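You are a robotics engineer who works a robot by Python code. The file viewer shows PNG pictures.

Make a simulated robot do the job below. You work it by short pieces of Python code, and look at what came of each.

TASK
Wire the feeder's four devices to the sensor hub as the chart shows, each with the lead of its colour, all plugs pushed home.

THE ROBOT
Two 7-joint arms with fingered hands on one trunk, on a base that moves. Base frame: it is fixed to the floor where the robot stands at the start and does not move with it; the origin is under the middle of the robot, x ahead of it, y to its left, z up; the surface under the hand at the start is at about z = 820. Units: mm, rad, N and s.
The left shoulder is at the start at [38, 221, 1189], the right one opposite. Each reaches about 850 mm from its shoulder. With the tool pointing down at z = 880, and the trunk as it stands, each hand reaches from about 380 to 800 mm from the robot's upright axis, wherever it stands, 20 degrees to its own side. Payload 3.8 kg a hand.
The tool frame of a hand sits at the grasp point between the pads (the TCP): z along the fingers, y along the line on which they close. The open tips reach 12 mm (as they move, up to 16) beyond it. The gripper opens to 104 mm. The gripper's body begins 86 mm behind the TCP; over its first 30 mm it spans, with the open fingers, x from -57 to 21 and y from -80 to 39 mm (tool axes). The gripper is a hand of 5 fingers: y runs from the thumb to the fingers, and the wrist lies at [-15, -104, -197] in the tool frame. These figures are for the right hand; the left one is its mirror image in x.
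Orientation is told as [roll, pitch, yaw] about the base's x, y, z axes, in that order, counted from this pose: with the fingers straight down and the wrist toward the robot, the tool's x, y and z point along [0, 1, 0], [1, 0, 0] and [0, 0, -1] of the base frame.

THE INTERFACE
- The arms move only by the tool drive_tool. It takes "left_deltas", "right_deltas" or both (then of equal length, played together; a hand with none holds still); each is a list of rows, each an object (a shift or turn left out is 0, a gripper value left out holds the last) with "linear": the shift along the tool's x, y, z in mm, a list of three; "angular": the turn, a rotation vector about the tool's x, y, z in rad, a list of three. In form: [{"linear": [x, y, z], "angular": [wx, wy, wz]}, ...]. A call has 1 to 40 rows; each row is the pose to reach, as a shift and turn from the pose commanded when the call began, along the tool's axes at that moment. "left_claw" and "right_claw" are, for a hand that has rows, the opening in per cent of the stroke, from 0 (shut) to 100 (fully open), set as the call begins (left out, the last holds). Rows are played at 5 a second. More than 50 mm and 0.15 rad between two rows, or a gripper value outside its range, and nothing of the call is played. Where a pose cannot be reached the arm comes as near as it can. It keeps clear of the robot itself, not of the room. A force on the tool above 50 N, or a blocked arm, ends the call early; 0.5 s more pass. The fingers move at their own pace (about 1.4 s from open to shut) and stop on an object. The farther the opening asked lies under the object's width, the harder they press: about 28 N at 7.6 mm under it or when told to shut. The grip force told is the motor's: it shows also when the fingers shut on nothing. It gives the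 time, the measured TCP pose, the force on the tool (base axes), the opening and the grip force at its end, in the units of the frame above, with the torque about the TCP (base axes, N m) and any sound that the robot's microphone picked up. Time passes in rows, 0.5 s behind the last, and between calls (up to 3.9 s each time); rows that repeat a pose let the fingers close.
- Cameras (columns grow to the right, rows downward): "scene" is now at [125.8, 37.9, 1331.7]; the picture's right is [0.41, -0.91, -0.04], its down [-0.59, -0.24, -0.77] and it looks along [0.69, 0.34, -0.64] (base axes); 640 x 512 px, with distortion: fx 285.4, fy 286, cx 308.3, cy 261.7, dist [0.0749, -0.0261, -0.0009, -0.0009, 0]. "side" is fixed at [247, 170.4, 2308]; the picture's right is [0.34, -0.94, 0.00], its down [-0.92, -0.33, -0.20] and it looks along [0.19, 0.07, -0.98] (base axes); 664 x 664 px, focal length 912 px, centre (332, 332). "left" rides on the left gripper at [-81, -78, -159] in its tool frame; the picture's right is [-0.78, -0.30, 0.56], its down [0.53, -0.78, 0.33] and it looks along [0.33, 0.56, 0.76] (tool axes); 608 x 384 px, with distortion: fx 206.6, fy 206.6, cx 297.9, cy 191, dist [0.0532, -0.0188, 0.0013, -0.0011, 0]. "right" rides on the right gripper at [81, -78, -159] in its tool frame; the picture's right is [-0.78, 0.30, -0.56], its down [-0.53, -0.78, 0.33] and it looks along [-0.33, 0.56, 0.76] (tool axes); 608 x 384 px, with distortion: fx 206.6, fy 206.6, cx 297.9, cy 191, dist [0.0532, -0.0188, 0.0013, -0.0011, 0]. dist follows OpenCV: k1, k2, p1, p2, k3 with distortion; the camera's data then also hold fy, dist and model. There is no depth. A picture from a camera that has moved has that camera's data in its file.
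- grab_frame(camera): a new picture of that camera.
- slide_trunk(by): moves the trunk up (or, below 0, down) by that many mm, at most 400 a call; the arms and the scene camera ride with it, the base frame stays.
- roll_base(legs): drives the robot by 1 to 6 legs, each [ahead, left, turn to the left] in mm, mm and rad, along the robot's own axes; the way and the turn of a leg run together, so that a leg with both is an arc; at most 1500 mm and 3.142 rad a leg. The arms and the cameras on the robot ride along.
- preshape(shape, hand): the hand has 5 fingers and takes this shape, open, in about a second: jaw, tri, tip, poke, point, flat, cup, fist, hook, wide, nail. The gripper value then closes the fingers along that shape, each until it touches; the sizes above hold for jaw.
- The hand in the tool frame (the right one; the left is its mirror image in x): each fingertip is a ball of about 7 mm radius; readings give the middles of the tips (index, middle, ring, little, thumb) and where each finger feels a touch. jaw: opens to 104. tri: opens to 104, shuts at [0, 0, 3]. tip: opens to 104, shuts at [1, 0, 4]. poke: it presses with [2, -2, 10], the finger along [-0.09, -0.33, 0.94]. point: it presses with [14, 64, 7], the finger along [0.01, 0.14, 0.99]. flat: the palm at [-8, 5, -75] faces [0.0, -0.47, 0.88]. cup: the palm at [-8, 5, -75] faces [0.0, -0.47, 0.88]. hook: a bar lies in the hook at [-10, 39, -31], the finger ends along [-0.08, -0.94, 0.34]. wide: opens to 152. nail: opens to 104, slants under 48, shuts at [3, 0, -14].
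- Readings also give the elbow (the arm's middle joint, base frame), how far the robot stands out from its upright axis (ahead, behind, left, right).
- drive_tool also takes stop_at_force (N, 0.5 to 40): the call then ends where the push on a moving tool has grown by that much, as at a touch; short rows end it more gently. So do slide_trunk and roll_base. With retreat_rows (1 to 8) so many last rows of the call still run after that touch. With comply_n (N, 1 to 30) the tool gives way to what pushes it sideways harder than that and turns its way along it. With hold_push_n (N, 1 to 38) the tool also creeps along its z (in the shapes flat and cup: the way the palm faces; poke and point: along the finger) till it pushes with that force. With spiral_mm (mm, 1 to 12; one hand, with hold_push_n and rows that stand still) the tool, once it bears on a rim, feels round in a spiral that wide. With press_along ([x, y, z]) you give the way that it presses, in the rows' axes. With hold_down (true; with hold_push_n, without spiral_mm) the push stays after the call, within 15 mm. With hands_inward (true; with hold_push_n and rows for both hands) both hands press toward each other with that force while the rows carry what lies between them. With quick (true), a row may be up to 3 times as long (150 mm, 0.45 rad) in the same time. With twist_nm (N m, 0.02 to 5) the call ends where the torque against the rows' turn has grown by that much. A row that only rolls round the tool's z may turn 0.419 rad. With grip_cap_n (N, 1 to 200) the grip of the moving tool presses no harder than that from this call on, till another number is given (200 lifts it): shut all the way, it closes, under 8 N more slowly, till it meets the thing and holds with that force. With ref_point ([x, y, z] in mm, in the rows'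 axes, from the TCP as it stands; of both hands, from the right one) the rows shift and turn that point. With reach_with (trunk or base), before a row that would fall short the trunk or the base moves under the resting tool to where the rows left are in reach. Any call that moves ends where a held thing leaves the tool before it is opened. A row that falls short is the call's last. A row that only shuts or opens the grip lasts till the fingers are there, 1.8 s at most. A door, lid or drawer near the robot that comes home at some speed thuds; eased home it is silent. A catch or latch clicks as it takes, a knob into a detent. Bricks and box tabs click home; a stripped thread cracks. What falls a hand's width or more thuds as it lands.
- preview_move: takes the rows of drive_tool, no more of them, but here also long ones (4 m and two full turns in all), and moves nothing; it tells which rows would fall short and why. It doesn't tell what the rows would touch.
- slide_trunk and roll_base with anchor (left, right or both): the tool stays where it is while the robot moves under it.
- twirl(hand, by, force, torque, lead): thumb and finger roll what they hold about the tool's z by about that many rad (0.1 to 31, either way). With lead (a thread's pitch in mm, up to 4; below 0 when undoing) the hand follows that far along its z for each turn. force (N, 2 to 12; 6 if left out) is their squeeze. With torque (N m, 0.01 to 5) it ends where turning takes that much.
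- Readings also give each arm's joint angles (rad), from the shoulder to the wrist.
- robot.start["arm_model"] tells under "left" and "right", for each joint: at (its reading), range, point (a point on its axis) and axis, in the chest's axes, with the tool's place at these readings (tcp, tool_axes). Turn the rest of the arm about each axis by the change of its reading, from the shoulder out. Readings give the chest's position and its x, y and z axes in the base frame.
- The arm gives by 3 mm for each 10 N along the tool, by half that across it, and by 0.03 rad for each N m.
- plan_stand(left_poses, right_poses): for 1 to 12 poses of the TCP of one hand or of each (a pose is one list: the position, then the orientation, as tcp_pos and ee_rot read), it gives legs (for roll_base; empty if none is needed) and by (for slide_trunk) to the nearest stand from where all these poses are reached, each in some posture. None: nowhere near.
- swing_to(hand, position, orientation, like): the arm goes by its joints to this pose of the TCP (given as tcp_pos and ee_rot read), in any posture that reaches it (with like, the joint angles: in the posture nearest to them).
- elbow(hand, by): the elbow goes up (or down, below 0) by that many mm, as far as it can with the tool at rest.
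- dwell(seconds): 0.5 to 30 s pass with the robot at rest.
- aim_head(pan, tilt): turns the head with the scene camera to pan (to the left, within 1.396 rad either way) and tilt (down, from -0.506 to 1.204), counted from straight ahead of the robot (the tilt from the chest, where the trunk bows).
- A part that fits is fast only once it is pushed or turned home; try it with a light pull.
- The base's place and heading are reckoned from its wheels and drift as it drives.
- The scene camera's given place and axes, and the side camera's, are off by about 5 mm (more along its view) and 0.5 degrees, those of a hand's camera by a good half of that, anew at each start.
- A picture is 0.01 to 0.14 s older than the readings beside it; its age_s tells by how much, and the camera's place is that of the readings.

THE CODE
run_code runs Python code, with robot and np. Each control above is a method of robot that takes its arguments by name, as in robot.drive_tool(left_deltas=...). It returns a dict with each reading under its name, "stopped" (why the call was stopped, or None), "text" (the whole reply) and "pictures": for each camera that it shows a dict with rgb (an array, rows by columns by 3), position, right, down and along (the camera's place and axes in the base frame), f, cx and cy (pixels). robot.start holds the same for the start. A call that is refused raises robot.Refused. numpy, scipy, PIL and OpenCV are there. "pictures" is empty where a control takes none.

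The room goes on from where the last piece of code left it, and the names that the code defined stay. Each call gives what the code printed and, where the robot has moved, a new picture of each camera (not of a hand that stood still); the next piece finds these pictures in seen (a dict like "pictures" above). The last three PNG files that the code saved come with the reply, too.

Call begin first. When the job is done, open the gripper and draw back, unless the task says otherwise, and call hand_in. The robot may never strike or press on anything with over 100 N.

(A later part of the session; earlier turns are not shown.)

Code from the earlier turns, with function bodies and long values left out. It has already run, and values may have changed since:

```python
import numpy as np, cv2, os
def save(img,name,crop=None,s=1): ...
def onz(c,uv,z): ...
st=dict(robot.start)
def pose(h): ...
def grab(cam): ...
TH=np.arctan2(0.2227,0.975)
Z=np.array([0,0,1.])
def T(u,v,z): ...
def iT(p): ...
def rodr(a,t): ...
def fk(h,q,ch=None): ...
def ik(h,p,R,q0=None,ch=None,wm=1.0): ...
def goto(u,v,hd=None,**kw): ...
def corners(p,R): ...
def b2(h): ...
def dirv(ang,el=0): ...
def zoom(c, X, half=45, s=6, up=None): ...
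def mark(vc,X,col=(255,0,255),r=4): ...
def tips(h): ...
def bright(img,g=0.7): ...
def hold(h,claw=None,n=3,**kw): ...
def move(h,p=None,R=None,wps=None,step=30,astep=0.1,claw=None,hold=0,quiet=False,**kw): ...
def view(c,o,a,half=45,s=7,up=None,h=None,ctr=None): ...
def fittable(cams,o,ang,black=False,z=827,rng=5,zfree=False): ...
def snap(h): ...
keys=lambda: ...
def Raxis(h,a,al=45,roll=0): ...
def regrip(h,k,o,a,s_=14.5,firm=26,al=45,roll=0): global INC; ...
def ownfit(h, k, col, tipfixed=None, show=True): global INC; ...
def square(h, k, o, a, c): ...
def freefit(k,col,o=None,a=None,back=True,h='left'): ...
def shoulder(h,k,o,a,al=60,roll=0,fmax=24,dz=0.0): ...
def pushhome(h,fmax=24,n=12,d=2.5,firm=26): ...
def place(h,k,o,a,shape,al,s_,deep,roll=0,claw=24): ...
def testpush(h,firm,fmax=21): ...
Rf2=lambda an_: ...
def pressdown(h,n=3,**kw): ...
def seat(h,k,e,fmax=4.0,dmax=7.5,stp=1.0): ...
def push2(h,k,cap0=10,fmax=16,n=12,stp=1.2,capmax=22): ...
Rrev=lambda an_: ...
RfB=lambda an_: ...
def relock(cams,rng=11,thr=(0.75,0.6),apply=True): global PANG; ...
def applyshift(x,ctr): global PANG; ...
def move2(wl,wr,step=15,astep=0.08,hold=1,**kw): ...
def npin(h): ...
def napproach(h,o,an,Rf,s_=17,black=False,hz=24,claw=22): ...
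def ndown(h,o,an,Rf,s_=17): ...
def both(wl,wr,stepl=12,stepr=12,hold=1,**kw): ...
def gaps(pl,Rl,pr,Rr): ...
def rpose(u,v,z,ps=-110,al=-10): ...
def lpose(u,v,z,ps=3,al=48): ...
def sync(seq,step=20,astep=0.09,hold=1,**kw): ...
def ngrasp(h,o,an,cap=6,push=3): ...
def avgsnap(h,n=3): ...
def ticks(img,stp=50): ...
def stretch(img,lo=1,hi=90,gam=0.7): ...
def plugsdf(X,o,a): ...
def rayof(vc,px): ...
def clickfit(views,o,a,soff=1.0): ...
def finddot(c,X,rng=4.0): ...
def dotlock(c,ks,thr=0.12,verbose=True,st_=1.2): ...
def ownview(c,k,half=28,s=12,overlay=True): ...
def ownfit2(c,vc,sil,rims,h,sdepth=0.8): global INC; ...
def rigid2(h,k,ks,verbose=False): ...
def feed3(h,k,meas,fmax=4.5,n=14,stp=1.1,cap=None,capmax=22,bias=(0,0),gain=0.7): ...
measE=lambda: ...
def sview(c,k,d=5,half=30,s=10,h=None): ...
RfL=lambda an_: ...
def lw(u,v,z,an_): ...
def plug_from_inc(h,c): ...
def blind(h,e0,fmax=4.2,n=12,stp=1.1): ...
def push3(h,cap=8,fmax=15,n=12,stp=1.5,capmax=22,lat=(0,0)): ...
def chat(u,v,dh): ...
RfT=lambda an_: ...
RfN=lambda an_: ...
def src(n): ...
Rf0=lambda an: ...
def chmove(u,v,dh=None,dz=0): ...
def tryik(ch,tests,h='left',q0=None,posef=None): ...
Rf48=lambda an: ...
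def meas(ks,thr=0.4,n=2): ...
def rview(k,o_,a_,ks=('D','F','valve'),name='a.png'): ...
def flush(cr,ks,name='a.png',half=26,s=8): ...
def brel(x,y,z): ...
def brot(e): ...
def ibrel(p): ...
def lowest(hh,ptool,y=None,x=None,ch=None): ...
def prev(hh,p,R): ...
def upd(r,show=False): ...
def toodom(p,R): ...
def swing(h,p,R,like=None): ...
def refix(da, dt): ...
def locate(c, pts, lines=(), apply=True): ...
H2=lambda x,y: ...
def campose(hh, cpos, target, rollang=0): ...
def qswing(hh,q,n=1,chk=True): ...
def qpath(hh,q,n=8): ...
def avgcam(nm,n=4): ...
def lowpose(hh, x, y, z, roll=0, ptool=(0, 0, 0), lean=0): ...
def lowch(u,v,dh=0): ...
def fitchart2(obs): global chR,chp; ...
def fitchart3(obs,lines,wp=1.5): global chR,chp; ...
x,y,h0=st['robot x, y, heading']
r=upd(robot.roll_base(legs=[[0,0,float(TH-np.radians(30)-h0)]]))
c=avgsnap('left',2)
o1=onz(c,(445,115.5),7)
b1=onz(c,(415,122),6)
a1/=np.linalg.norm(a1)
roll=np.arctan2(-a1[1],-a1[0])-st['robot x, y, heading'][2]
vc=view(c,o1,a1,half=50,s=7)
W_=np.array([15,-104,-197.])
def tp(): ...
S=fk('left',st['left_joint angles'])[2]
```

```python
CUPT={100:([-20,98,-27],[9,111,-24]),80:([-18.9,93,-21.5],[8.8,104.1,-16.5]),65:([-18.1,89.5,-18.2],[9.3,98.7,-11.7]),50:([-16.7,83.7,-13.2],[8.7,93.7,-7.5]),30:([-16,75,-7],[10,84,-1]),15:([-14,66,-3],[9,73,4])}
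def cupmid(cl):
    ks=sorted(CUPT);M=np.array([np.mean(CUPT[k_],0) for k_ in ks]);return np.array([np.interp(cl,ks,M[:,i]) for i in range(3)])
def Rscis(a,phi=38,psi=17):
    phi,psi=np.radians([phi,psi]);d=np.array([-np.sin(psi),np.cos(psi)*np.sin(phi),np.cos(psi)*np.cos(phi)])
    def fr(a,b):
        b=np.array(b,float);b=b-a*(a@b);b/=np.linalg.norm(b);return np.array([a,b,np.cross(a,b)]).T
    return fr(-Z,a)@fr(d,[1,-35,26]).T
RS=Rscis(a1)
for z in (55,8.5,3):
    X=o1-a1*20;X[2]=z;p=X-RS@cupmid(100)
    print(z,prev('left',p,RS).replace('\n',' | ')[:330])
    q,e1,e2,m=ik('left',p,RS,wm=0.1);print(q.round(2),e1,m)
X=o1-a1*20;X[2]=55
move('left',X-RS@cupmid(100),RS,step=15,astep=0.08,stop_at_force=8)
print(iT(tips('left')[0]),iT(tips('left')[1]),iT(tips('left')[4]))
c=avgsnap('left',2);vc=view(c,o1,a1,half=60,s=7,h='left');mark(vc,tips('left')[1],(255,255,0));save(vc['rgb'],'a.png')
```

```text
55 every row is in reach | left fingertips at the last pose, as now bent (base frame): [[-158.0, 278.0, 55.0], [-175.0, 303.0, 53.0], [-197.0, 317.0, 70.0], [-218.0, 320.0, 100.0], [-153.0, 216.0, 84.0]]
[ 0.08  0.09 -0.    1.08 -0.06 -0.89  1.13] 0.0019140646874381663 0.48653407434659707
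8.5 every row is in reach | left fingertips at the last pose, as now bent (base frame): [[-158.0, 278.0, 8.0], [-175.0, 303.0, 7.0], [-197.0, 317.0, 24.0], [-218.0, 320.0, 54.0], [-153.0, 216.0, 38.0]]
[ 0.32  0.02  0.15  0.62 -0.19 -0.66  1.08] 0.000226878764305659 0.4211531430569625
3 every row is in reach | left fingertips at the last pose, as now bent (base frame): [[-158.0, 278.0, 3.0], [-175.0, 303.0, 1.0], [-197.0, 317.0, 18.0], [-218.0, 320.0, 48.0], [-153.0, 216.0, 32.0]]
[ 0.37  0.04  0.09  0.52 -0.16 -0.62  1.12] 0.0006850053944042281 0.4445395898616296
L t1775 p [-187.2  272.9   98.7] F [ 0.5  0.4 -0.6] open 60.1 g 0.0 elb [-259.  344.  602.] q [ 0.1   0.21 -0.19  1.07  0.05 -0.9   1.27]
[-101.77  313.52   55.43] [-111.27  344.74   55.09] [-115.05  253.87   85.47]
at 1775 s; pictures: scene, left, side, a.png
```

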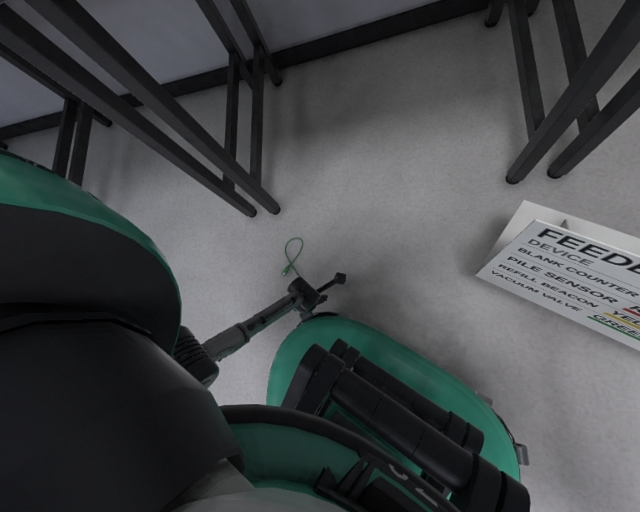

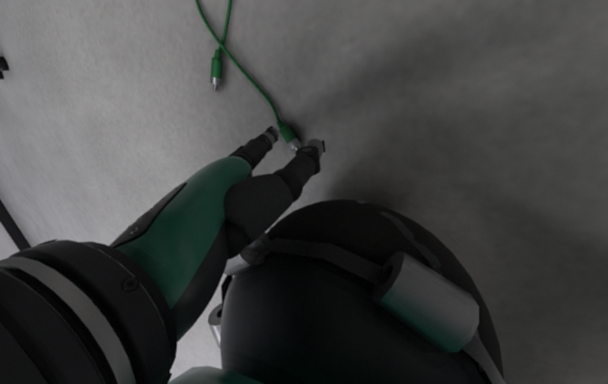

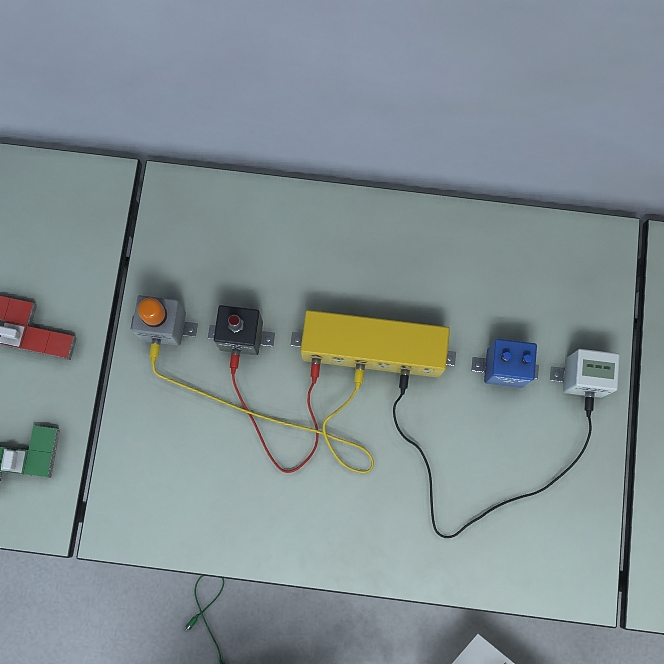

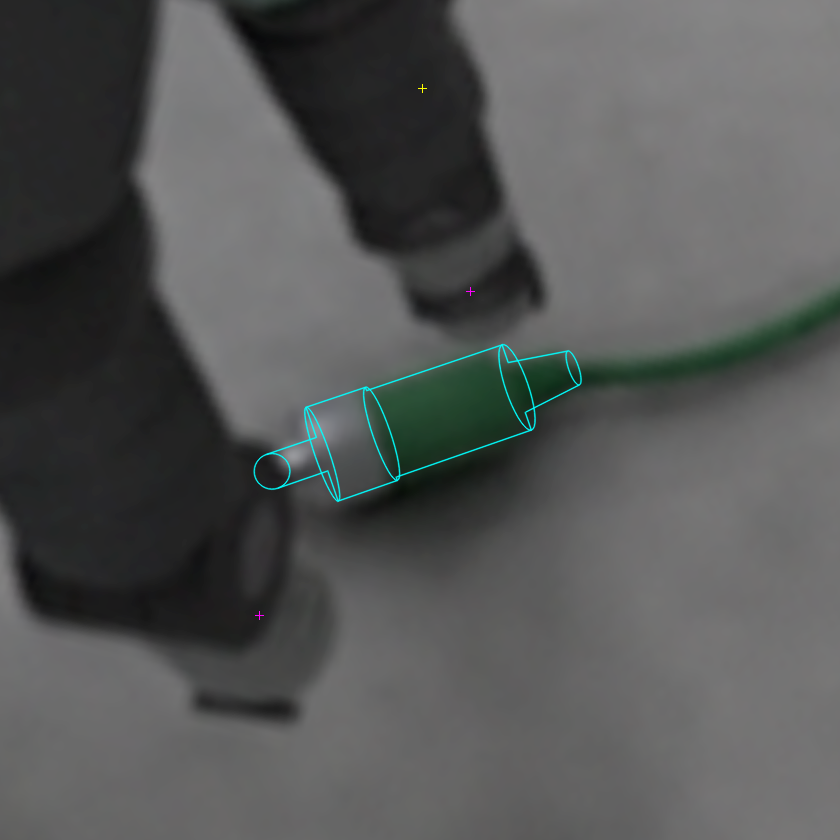

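```python
def smid(): return tips('left')[:2].mean(0)
def srel(o,a):
    n_=np.cross(Z,a);return [np.array([(t-o)@a,(t-o)@n_,t[2]]).round(1).tolist() for t in tips('left')[:2]]
def wshift(h,d,n=2,hold_=1,**kw):
    R=pose(h)[1];rows=[dict(linear=(R.T@np.array(d,float)*(i+1)/n).tolist()) for i in range(n)];rows+=[rows[-1]]*hold_
    r=upd(robot.drive_tool(**{h+'_deltas':rows},**kw))
    for l in r['text'].split('\n'):
        if 'heard' in l or 'out of reach' in l: print('  !',l)
    return r
o1,an1=fittable([c],o1,np.arctan2(iT(a1)[1],iT(a1)[0]),z=7,rng=2);a1=dirv(an1);print(iT(a1))
X=o1-a1*19;X[2]=24
wshift('left',X-smid(),n=4);print(srel(o1,a1))
d=X-smid();d[2]=0
wshift('left',d,n=1);print(srel(o1,a1))
r=wshift('left',-Z*20,n=14,hold_=0,stop_at_force=2);b2('left');print(srel(o1,a1),r.get('left_touch'))
c=avgsnap('left',2);vc=view(c,o1,a1,half=60,s=7,h='left');mark(vc,tips('left')[1],(255,255,0));save(vc['rgb'],'a.png')
```

```text
fit [-123.8  318.2    7. ] ang -155.3 score 0.66 shift [-1.   -0.69 -1.48]
[-0.91 -0.42  0.  ]
[[-17.0, 15.5, 23.7], [-21.5, -16.9, 23.4]]
[[-17.6, 17.2, 22.5], [-22.1, -15.2, 22.2]]
STOPPED: stopped in row 14 (left hand): the force on the tool changed by as much as was asked; the commanded pose now lies on the row's line, as far along as the tool got
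L t1780 p [-186.5  268.6   50.4] F [-0.5  1.3  0.5] open 58.9 g 0.0 elb [-206.  287.  580.] q [ 0.36  0.15 -0.28  0.58  0.06 -0.66  1.29]
[[-15.0, 17.0, 7.1], [-21.6, -14.5, 7.2]] [None, [7.2, 115.3, -20.4], None, None, None]
at 1780 s; pictures: scene, left, side, a.png
```

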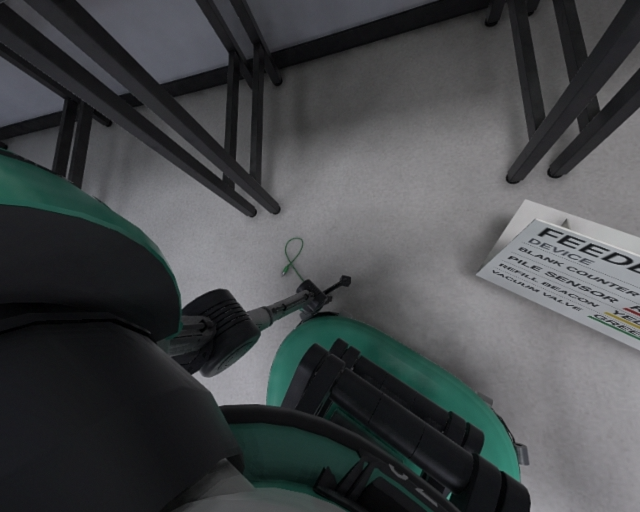

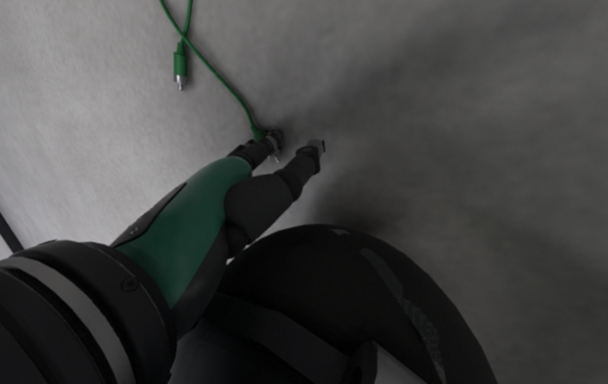

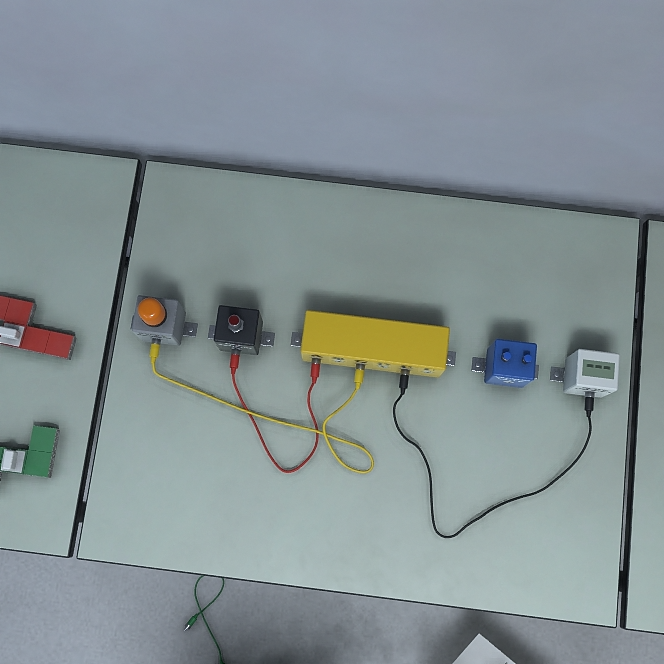

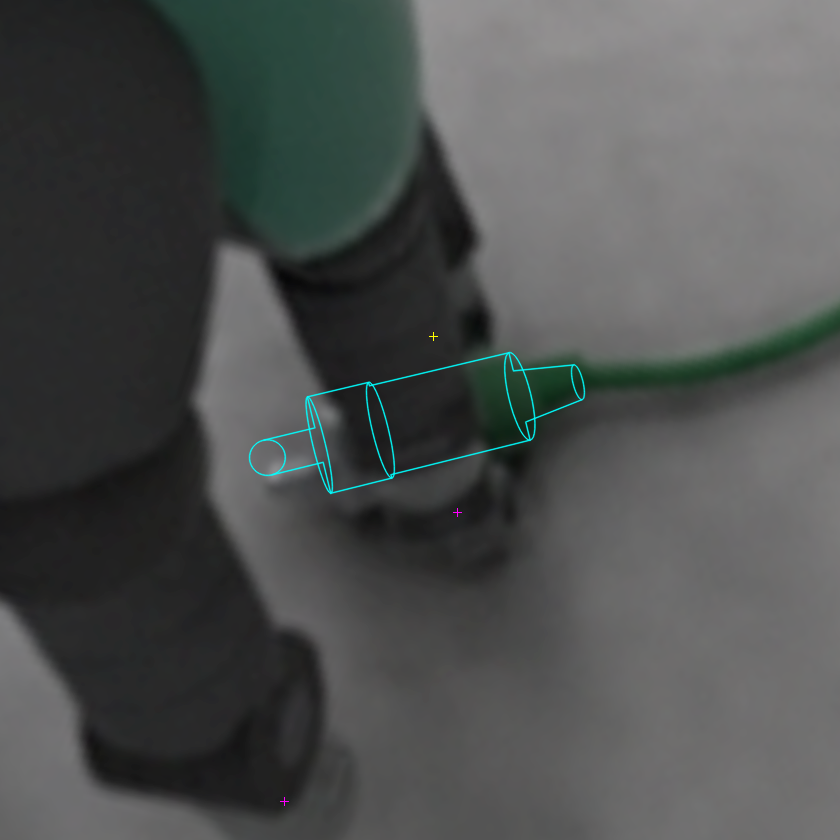

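```python
wshift('left',Z*0.7-a1*2,n=1)
r=upd(robot.preshape(shape='flat',hand='left'));print(r['text'][:300]);print(srel(o1,a1),r.get('left_touch'))
r=hold('left',n=2);print(tp(),srel(o1,a1),r.get('left_touch'));b2('left')
c=avgsnap('left',2);vc=view(c,o1,a1,half=60,s=7,h='left');mark(vc,tips('left')[1],(255,255,0));save(vc['rgb'],'a.png')
```

```text
clock: 1781.6
left_tcp_pos: [-224.6, 210.6, 49.8]
left_ee_rot: [0.374, 0.628, 1.042]
left_wrist_force: [1.3, -0.2, 1.7]
left_moment: [0.13, -0.14, -0.03]
left_opening: 0.0
left_gripper_force: 0.0
left_shape: flat
left_fingertips: [[-11.9, 93.8, -21.4], [10.9, 107.8, -22.4], [32.9, 94.9, -20.9], [55.
[[-11.1, 11.1, 7.3], [-20.7, -13.9, 6.6]] [[-5.8, 98.6, -21.1], [7.6, 105.6, -21.2], None, None, None]
[-13, 97, -27] [11, 107, -23] [32, 94, -20] [55, 75, -37] [-41, 55, -47] reach [265. 274. 266. 243. 226.] [[-17.4, 11.6, 8.8], [-20.3, -14.6, 7.0]] [[-7.6, 104.0, -26.3], [6.5, 104.7, -25.0], None, None, None]
L t1783 p [-184.9  269.8   49.5] F [-0.5 -0.3  0.1] open 95.8 g 0.0 elb [-208.  292.  581.] q [ 0.36  0.15 -0.28  0.58  0.07 -0.67  1.29]
at 1784 s; pictures: scene, left, side, a.png
```

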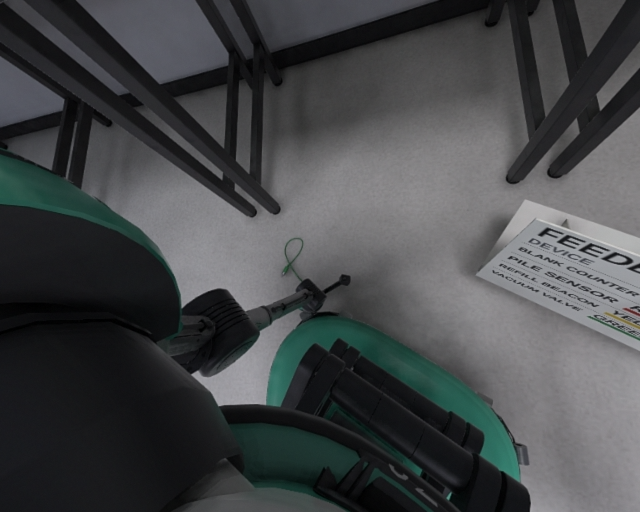

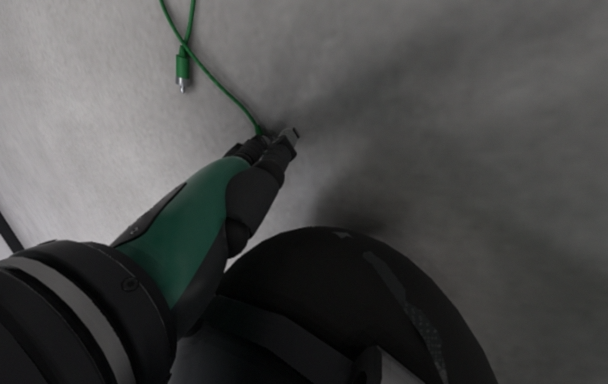

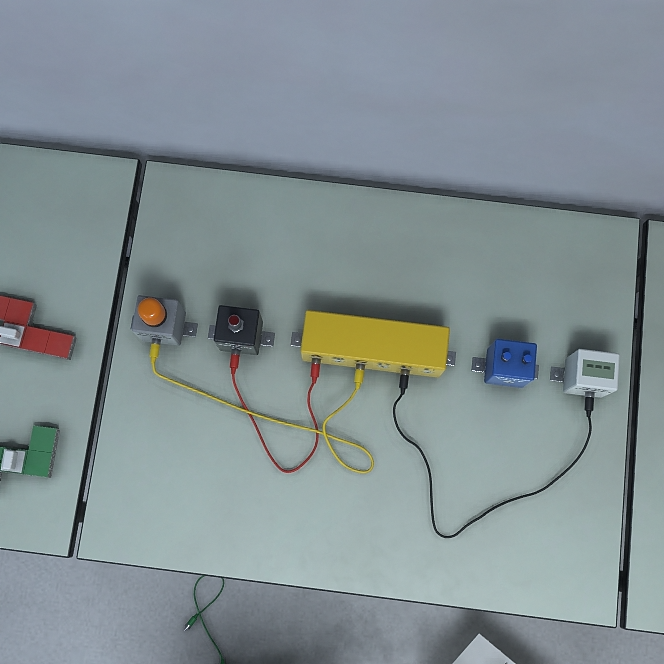

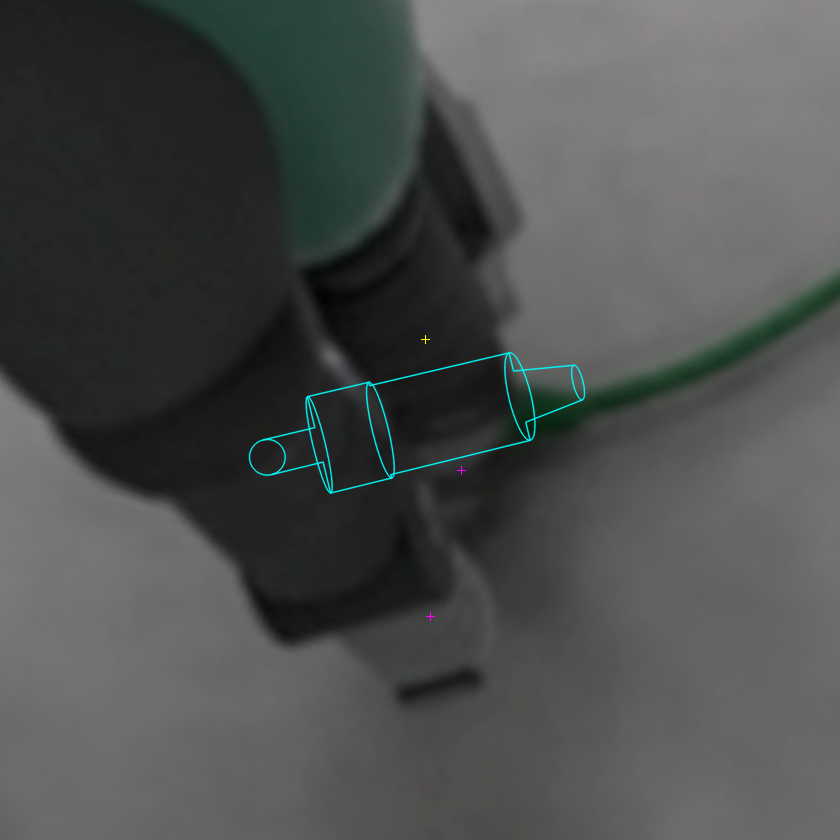

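```python
r=wshift('left',Z*10,n=5);print(tp(),r.get('left_touch'))
r=wshift('left',Z*15,n=5);print(tp(),r.get('left_touch'),srel(o1,a1));b2('left')
c=avgsnap('left',2);vc=zoom(c,smid(),70,6);save(bright(vc['rgb'],0.8),'a.png')
```

```text
[-12, 97, -26] [10, 104, -18] [32, 95, -20] [55, 75, -37] [-41, 55, -47] reach [265. 274. 267. 243. 226.] [[-7.9, 102.8, -24.4], [3.7, 103.9, -19.8], None, None, None]
[-11, 96, -24] [11, 106, -19] [32, 95, -20] [55, 75, -37] [-41, 55, -47] reach [266. 275. 267. 243. 226.] None [[-13.6, 10.1, 32.9], [-16.1, -14.7, 30.3]]
L t1787 p [-185.3  268.9   74.5] F [ 0.1  0.7 -0.1] open 95.8 g 0.1 elb [-239.  324.  590.] q [ 0.21  0.2  -0.26  0.87  0.07 -0.81  1.3 ]
at 1788 s; pictures: scene, left, side, a.png
```

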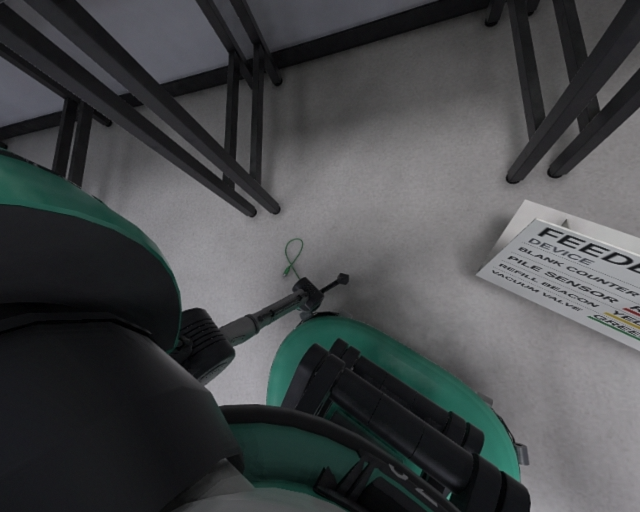

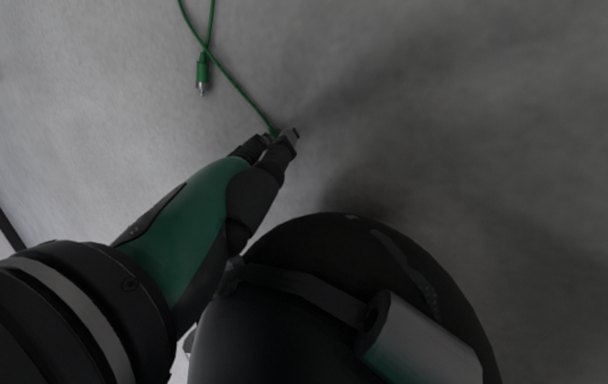

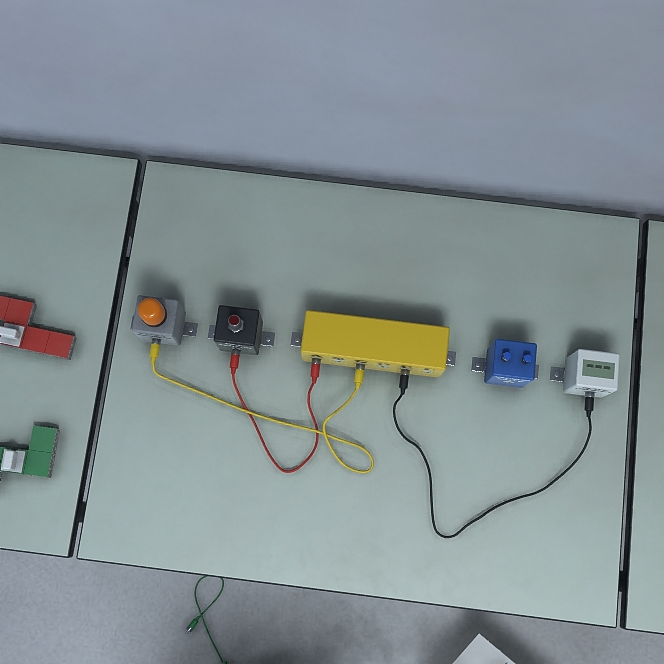

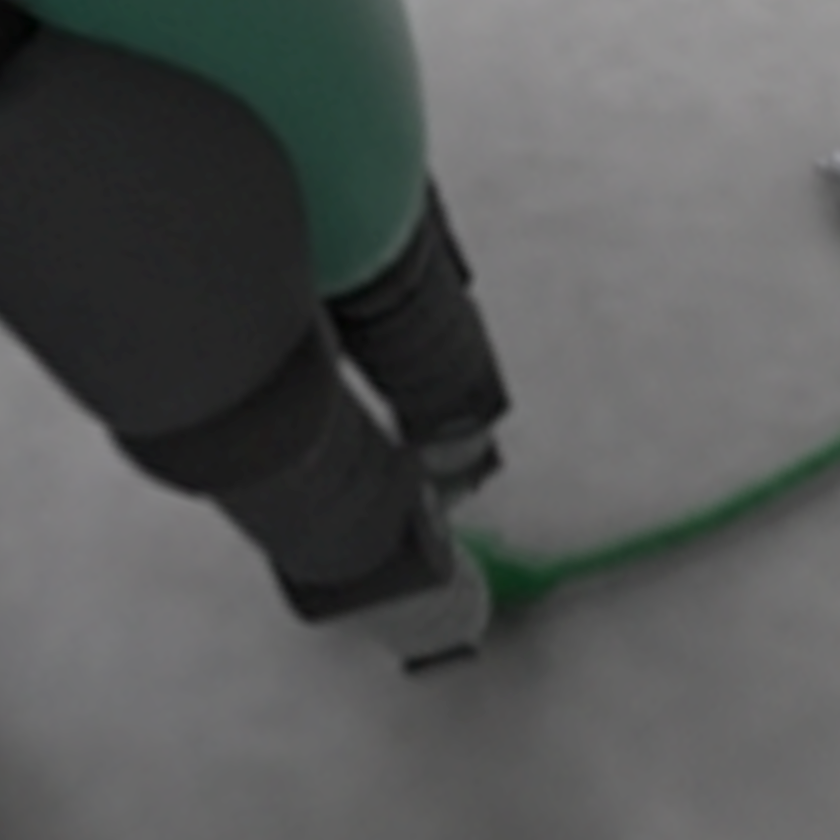

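```python
wshift('left',Z*28,n=3)
upd(robot.preshape(shape='cup',hand='left'));hold('left',n=2);print(tp())
c=avgsnap('left',2)
o1,an1=fittable([c],o1,an1,z=7,rng=6);a1=dirv(an1)
vc=view(c,o1,a1,half=60,s=7,h='left');mark(vc,tips('left')[1],(255,255,0));save(vc['rgb'],'a.png')
```

```text
[-18, 100, -27] [10, 108, -19] [38, 98, -25] [65, 76, -40] [-54, 40, -35] reach [267. 276. 266. 244. 228.]
fit [-131.2  319.     7. ] ang -166.0 score 0.65 shift [-6.51 -1.89 -3.74]
at 1792 s; pictures: scene, left, side, a.png
```

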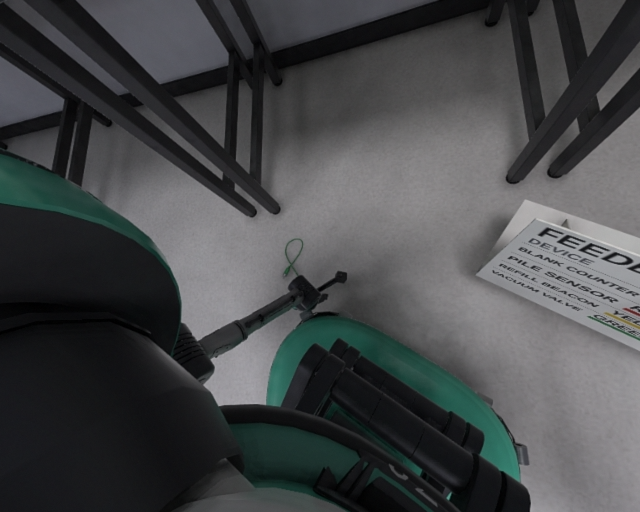

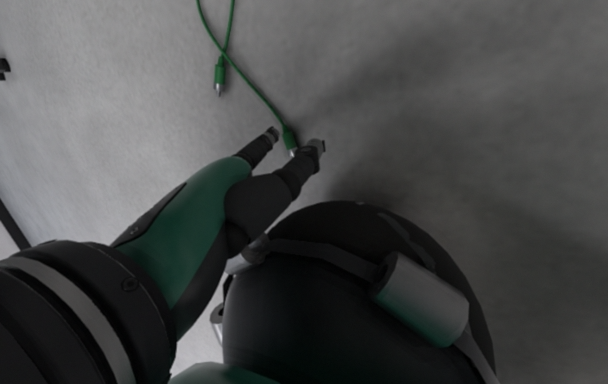

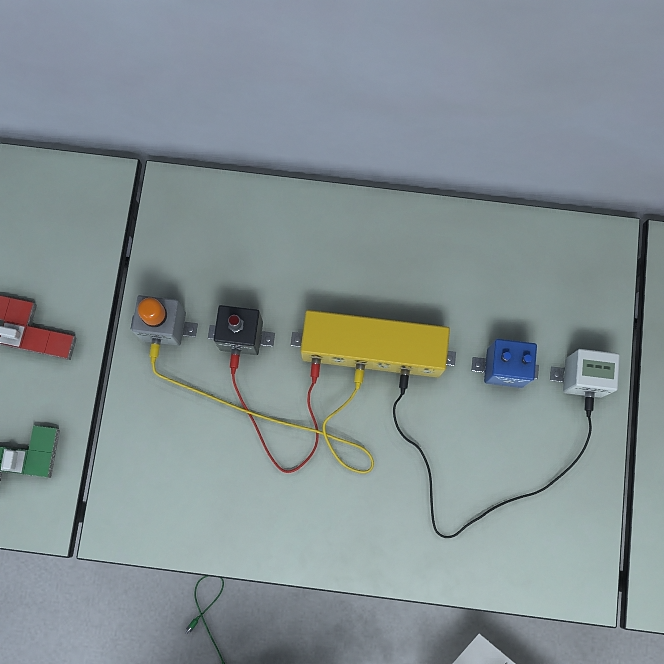

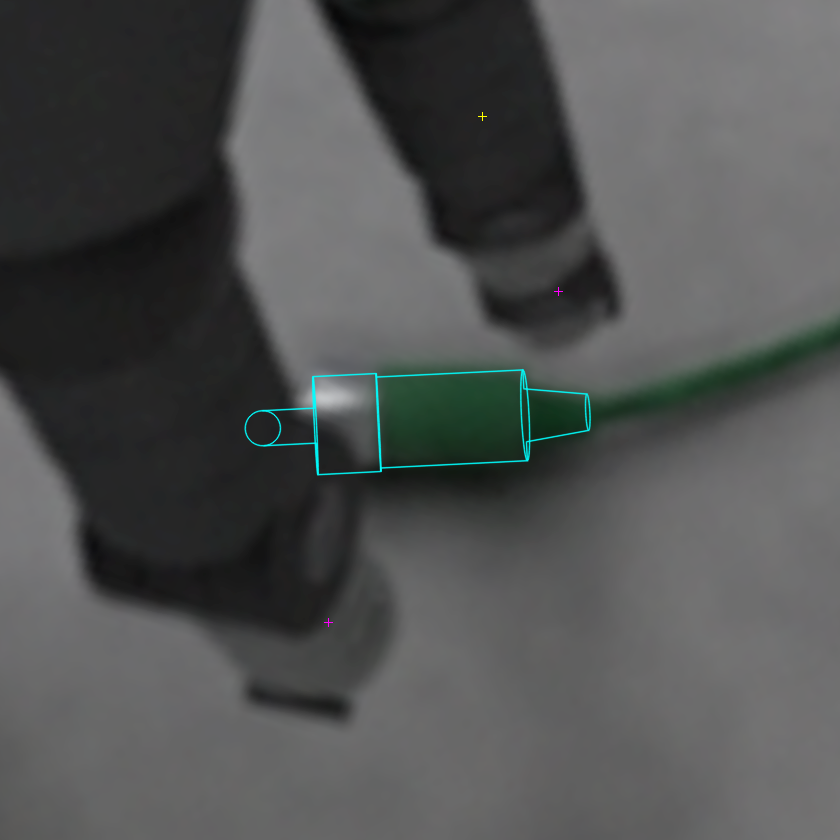

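```python
cs=grab('scene')
for z in (150,200,250):
    print(z,[ibrel(onz(cs,H2(*q),z))[:2].round().tolist() for q in [(538,800),(540,740),(560,690),(600,650),(660,632),(740,655),(900,745),(1000,840),(1040,930)]])
cl=snap('left');print(ibrel(cl['position']).round())
for z in (30,60,100): print(z,[ibrel(onz(cl,q,z))[:2].round().tolist() for q in [(270,225),(310,203),(360,202),(420,222),(470,280),(495,360)]])
print(robot.start['stands out'] if 'stands out' in robot.start else None)
print(ibrel(o1).round(),ibrel(o1-a1*20).round())
```

```text
150 [[-93.0, 248.0], [-27.0, 287.0], [47.0, 297.0], [125.0, 273.0], [191.0, 209.0], [220.0, 101.0], [224.0, -106.0], [190.0, -228.0], [131.0, -291.0]]
200 [[-71.0, 235.0], [-9.0, 272.0], [60.0, 281.0], [134.0, 259.0], [196.0, 199.0], [223.0, 97.0], [226.0, -97.0], [194.0, -211.0], [139.0, -270.0]]
250 [[-49.0, 223.0], [9.0, 257.0], [74.0, 265.0], [142.0, 245.0], [200.0, 189.0], [225.0, 93.0], [229.0, -87.0], [199.0, -194.0], [148.0, -249.0]]
[290. 219. 246.]
30 [[66.0, 314.0], [139.0, 270.0], [176.0, 217.0], [188.0, 158.0], [158.0, 91.0], [87.0, 18.0]]
60 [[97.0, 301.0], [160.0, 263.0], [191.0, 217.0], [202.0, 166.0], [176.0, 109.0], [115.0, 46.0]]
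100 [[139.0, 283.0], [188.0, 253.0], [212.0, 218.0], [221.0, 178.0], [201.0, 133.0], [153.0, 83.0]]
[607.0, 316.0, 525.0, 510.0]
[180. 321.   7.] [194. 335.   7.]
at 1792 s; pictures: none, as the robot has not moved
```

```python
def straddle(o,a,s_=21,yaw=8,phi=38,psi=17):
    Rs=rodr(Z,np.radians(yaw))@Rscis(a,phi,psi)
    X=o-a*s_;X[2]=30;mt=np.array(st['left_fingertips'])[:2].mean(0)
    move('left',X-Rs@mt,Rs,step=8,astep=0.06,quiet=True,stop_at_force=6)
    X[2]=22;wshift('left',X-smid(),n=2);print(srel(o,a))
    d=X-smid();d[2]=0
    if np.linalg.norm(d)>1: wshift('left',d*0.7,n=1);print(srel(o,a))
    r=wshift('left',-Z*19,n=14,hold_=0,stop_at_force=2);b2('left');print(srel(o,a),r.get('left_touch'))
straddle(o1,a1,yaw=0)
r=upd(robot.preshape(shape='flat',hand='left'));print(srel(o1,a1),r.get('left_touch'))
r=hold('left',n=1);print(tp(),srel(o1,a1),r.get('left_touch'));b2('left')
c=avgsnap('left',2);vc=view(c,o1,a1,half=60,s=7,h='left');mark(vc,tips('left')[1],(255,255,0));save(vc['rgb'],'a.png')
```

```text
! left hand out of reach, approached as far as the arm can: row 4 (row 4: the arm would meet the robot's body; short by 7.0 mm and 0.052 rad)
  ! left hand out of reach, approached as far as the arm can: row 1 (row 1: the arm would meet the robot's body; short by 8.0 mm and 0.0 rad)
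[[-23.7, 14.7, 42.3], [-21.5, -15.6, 39.5]]
[[-23.7, 15.2, 41.9], [-21.6, -15.1, 39.2]]
  ! left hand out of reach, approached as far as the arm can: row 3 (row 3: the arm would meet the robot's body; short by 4.0 mm and 0.0 rad)
L t1795 p [-195.7  281.4   85.1] F [-0.1 -0.1  0.5] open 58.3 g 0.0 elb [-251.  342.  595.] q [ 0.13  0.24 -0.3   0.99  0.03 -0.82  1.25]
[[-23.7, 15.2, 41.9], [-21.6, -15.1, 39.2]] None
[[-15.6, 9.4, 42.1], [-14.0, -15.2, 38.7]] None
[-11, 94, -21] [11, 104, -14] [32, 95, -19] [55, 76, -36] [-41, 56, -48] reach [266. 276. 267. 244. 226.] [[-14.4, 9.0, 42.8], [-15.1, -15.7, 38.4]] None
L t1797 p [-195.7  281.4   85.1] F [0.2 0.4 0.5] open 0.0 g 0.1 elb [-251.  342.  595.] q [ 0.13  0.24 -0.3   0.99  0.03 -0.82  1.25]
at 1797 s; pictures: scene, left, side, a.png
```

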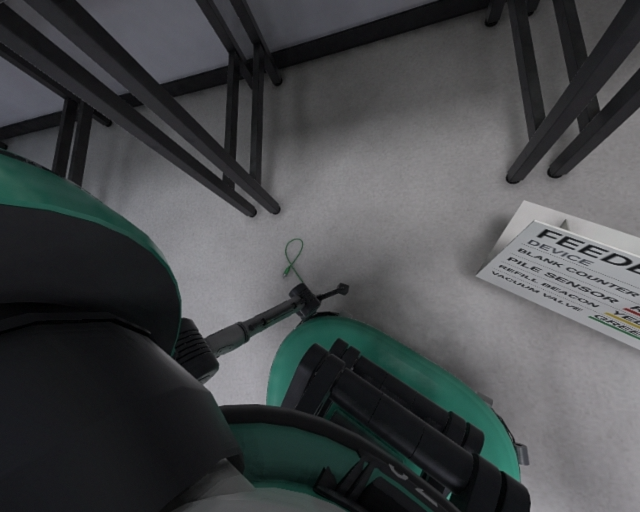

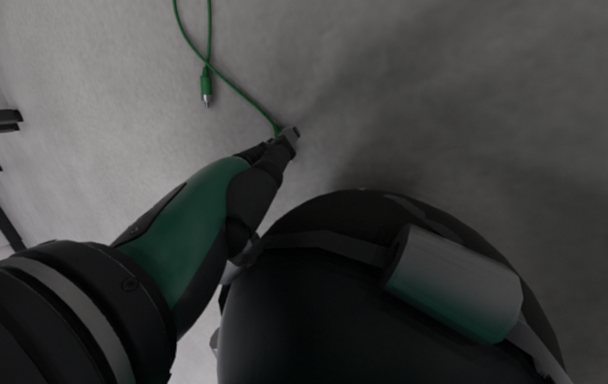

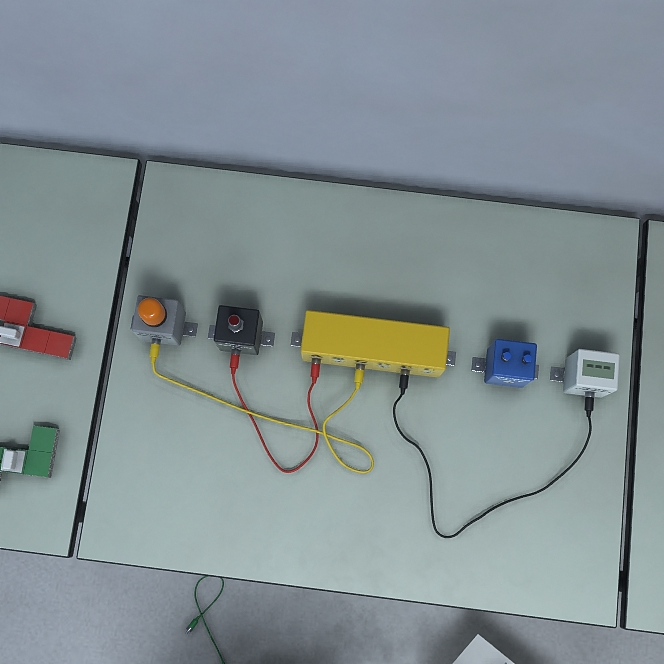

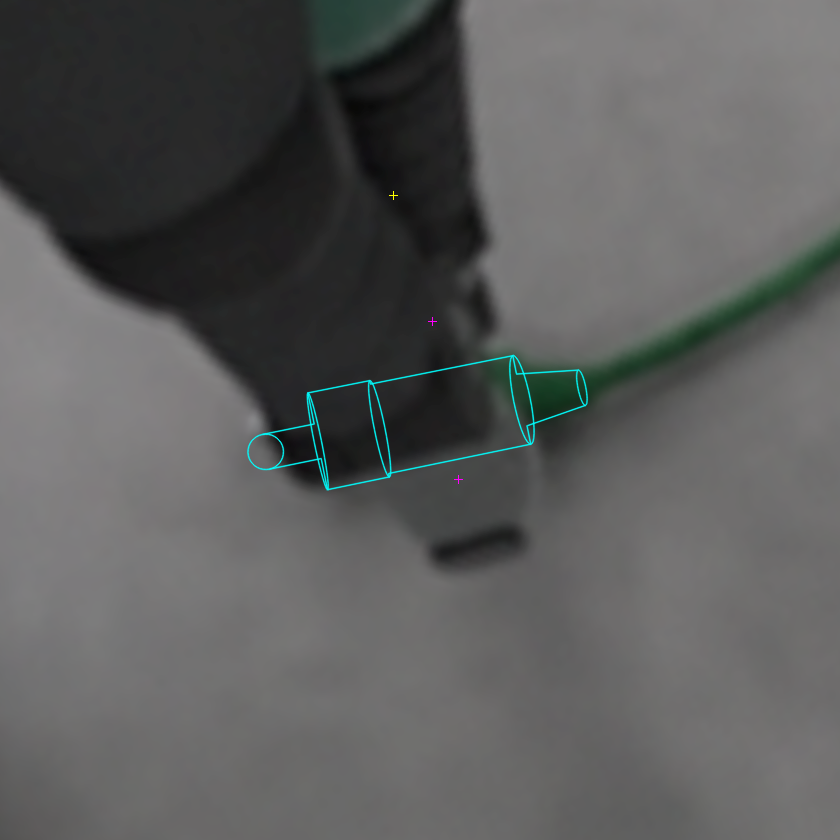

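```python
wshift('left',Z*25,n=3)
upd(robot.preshape(shape='cup',hand='left'))
r=upd(robot.roll_base(legs=[[-32,-4,0]]));print(r['stopped'])
X=o1-a1*21;X[2]=62;Rs=Rscis(a1);mt=np.array(st['left_fingertips'])[:2].mean(0)
move('left',X-a1*6-Rs@mt,Rs,step=10,astep=0.06,hold=1)
c=avgsnap('left',2)
o1,an1=fittable([c],o1,an1,z=7,rng=6);a1=dirv(an1);print(ibrel(o1-a1*21).round())
vc=view(c,o1,a1,half=60,s=7,h='left');mark(vc,tips('left')[1],(255,255,0));save(vc['rgb'],'a.png')
for z in (8,3):
    X=o1-a1*21;X[2]=z;Rs=Rscis(a1);print(prev('left',X-Rs@mt,Rs)[:200])
```

```text
None
L t1802 p [-198.   291.9  104.9] F [-0.9 -0.2  0.3] open 59.9 g 0.1 elb [-272.  368.  600.] q [ 0.12  0.29 -0.32  1.12  0.04 -0.91  1.16]
fit [-131.   320.1    7. ] ang -167.7 score 0.67 shift [ 0.29  0.66 -0.6 ]
[227. 339.   7.]
every row is in reach
left fingertips at the last pose, as now bent (base frame): [[-165.0, 269.0, 9.0], [-175.0, 299.0, 8.0], [-192.0, 318.0, 24.0], [-211.0, 327.0, 55.0], [-179.0, 209.0, 39.0]]
every row is in reach
left fingertips at the last pose, as now bent (base frame): [[-165.0, 269.0, 4.0], [-175.0, 299.0, 3.0], [-192.0, 318.0, 19.0], [-211.0, 327.0, 50.0], [-179.0, 209.0, 34.0]]
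at 1801 s; pictures: scene, right, left, side, a.png
```

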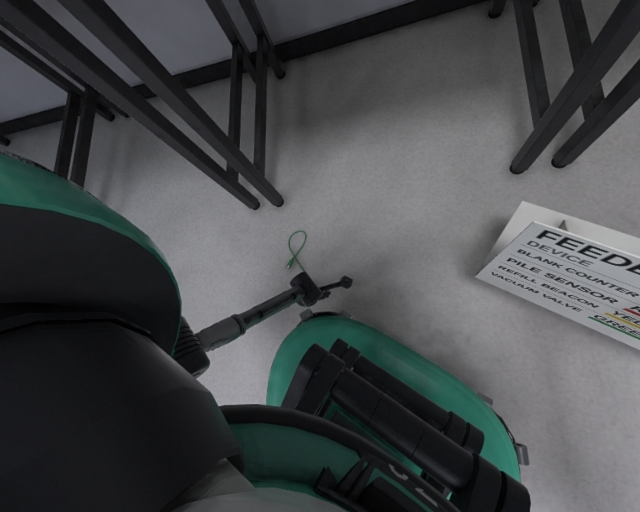

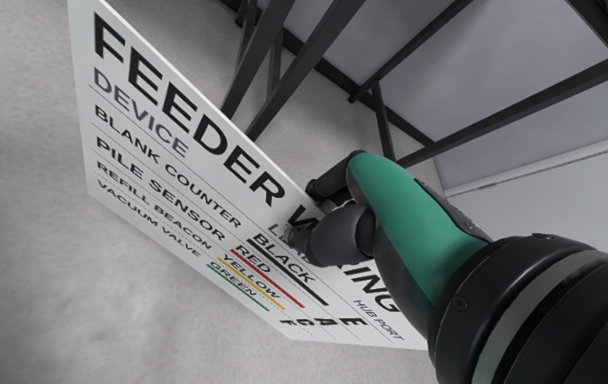

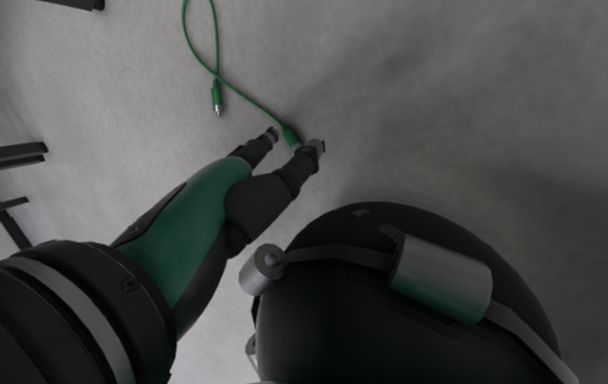

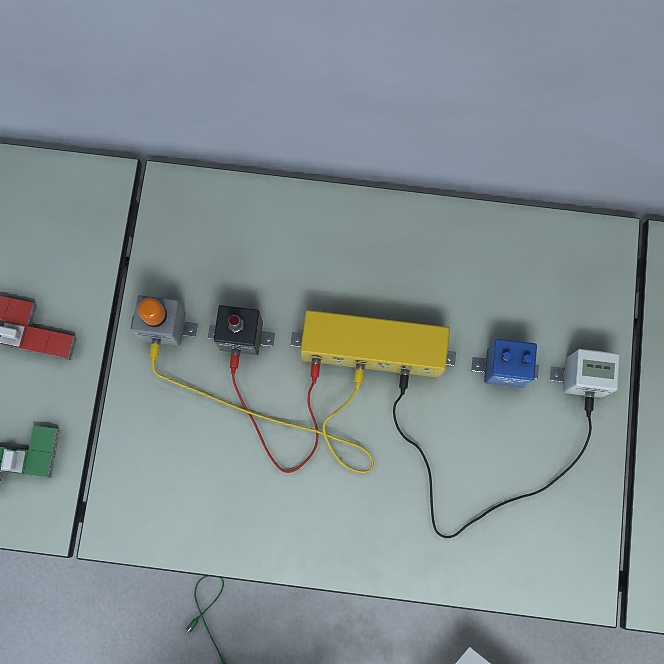

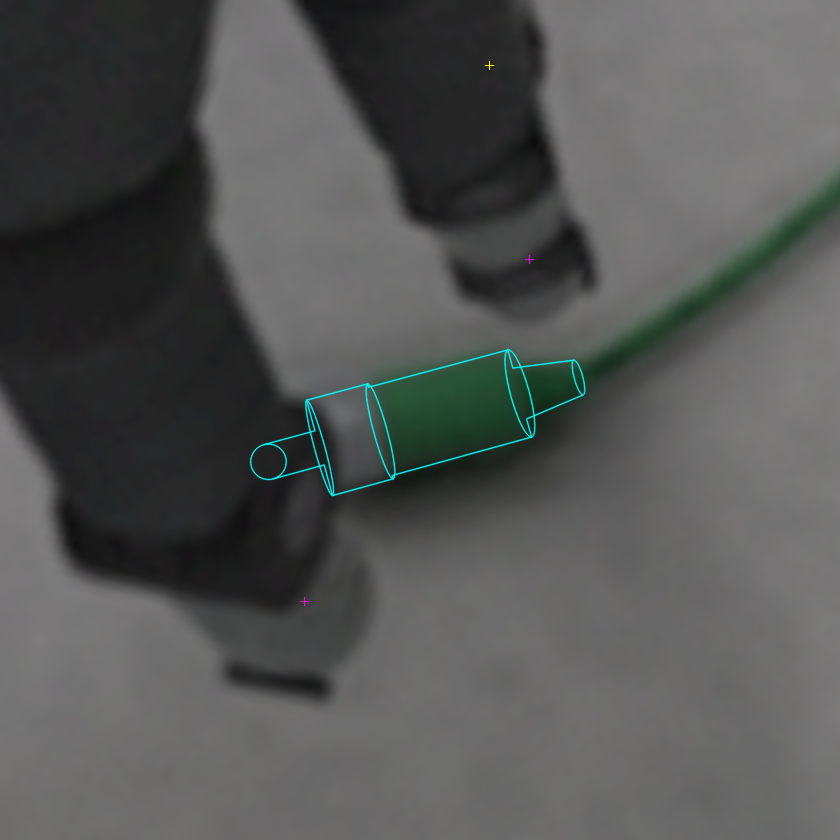

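```python
straddle(o1,a1,s_=22,yaw=0)
if smid()[2]<11:
    r=upd(robot.preshape(shape='flat',hand='left'));print(srel(o1,a1),r.get('left_touch'))
    r=hold('left',n=1);print(tp(),srel(o1,a1),r.get('left_touch'));b2('left')
c=avgsnap('left',2);vc=view(c,o1,a1,half=60,s=7,h='left');mark(vc,tips('left')[1],(255,255,0));save(vc['rgb'],'a.png')
```

```text
[[-18.6, 16.2, 22.3], [-24.9, -14.3, 20.9]]
STOPPED: stopped in row 13 (left hand): the force on the tool changed by as much as was asked; the commanded pose now lies on the row's line, as far along as the tool got
L t1807 p [-202.8  292.8   48.9] F [-1.4 -0.1  1.7] open 59.9 g 0.2 elb [-233.  304.  579.] q [ 0.37  0.17 -0.35  0.57 -0.03 -0.64  1.16]
[[-19.1, 16.1, 6.8], [-25.5, -14.4, 5.5]] [None, [6.8, 114.1, -21.1], None, None, None]
[[-9.2, 9.9, 8.2], [-22.7, -15.9, 6.7]] [[-6.9, 95.1, -20.0], [7.6, 107.2, -18.8], None, None, None]
[-12, 98, -29] [12, 107, -22] [32, 94, -20] [56, 76, -37] [-42, 56, -48] reach [264. 274. 266. 244. 227.] [[-18.6, 8.9, 10.1], [-20.3, -17.5, 6.8]] [[-7.0, 99.2, -26.3], [7.4, 107.7, -24.1], None, None, None]
L t1809 p [-204.1  294.2   49.1] F [-0.5 -0.7  0.4] open 95.9 g 0.0 elb [-235.  304.  580.] q [ 0.37  0.17 -0.36  0.58 -0.03 -0.64  1.16]
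at 1810 s; pictures: scene, left, side, a.png
```

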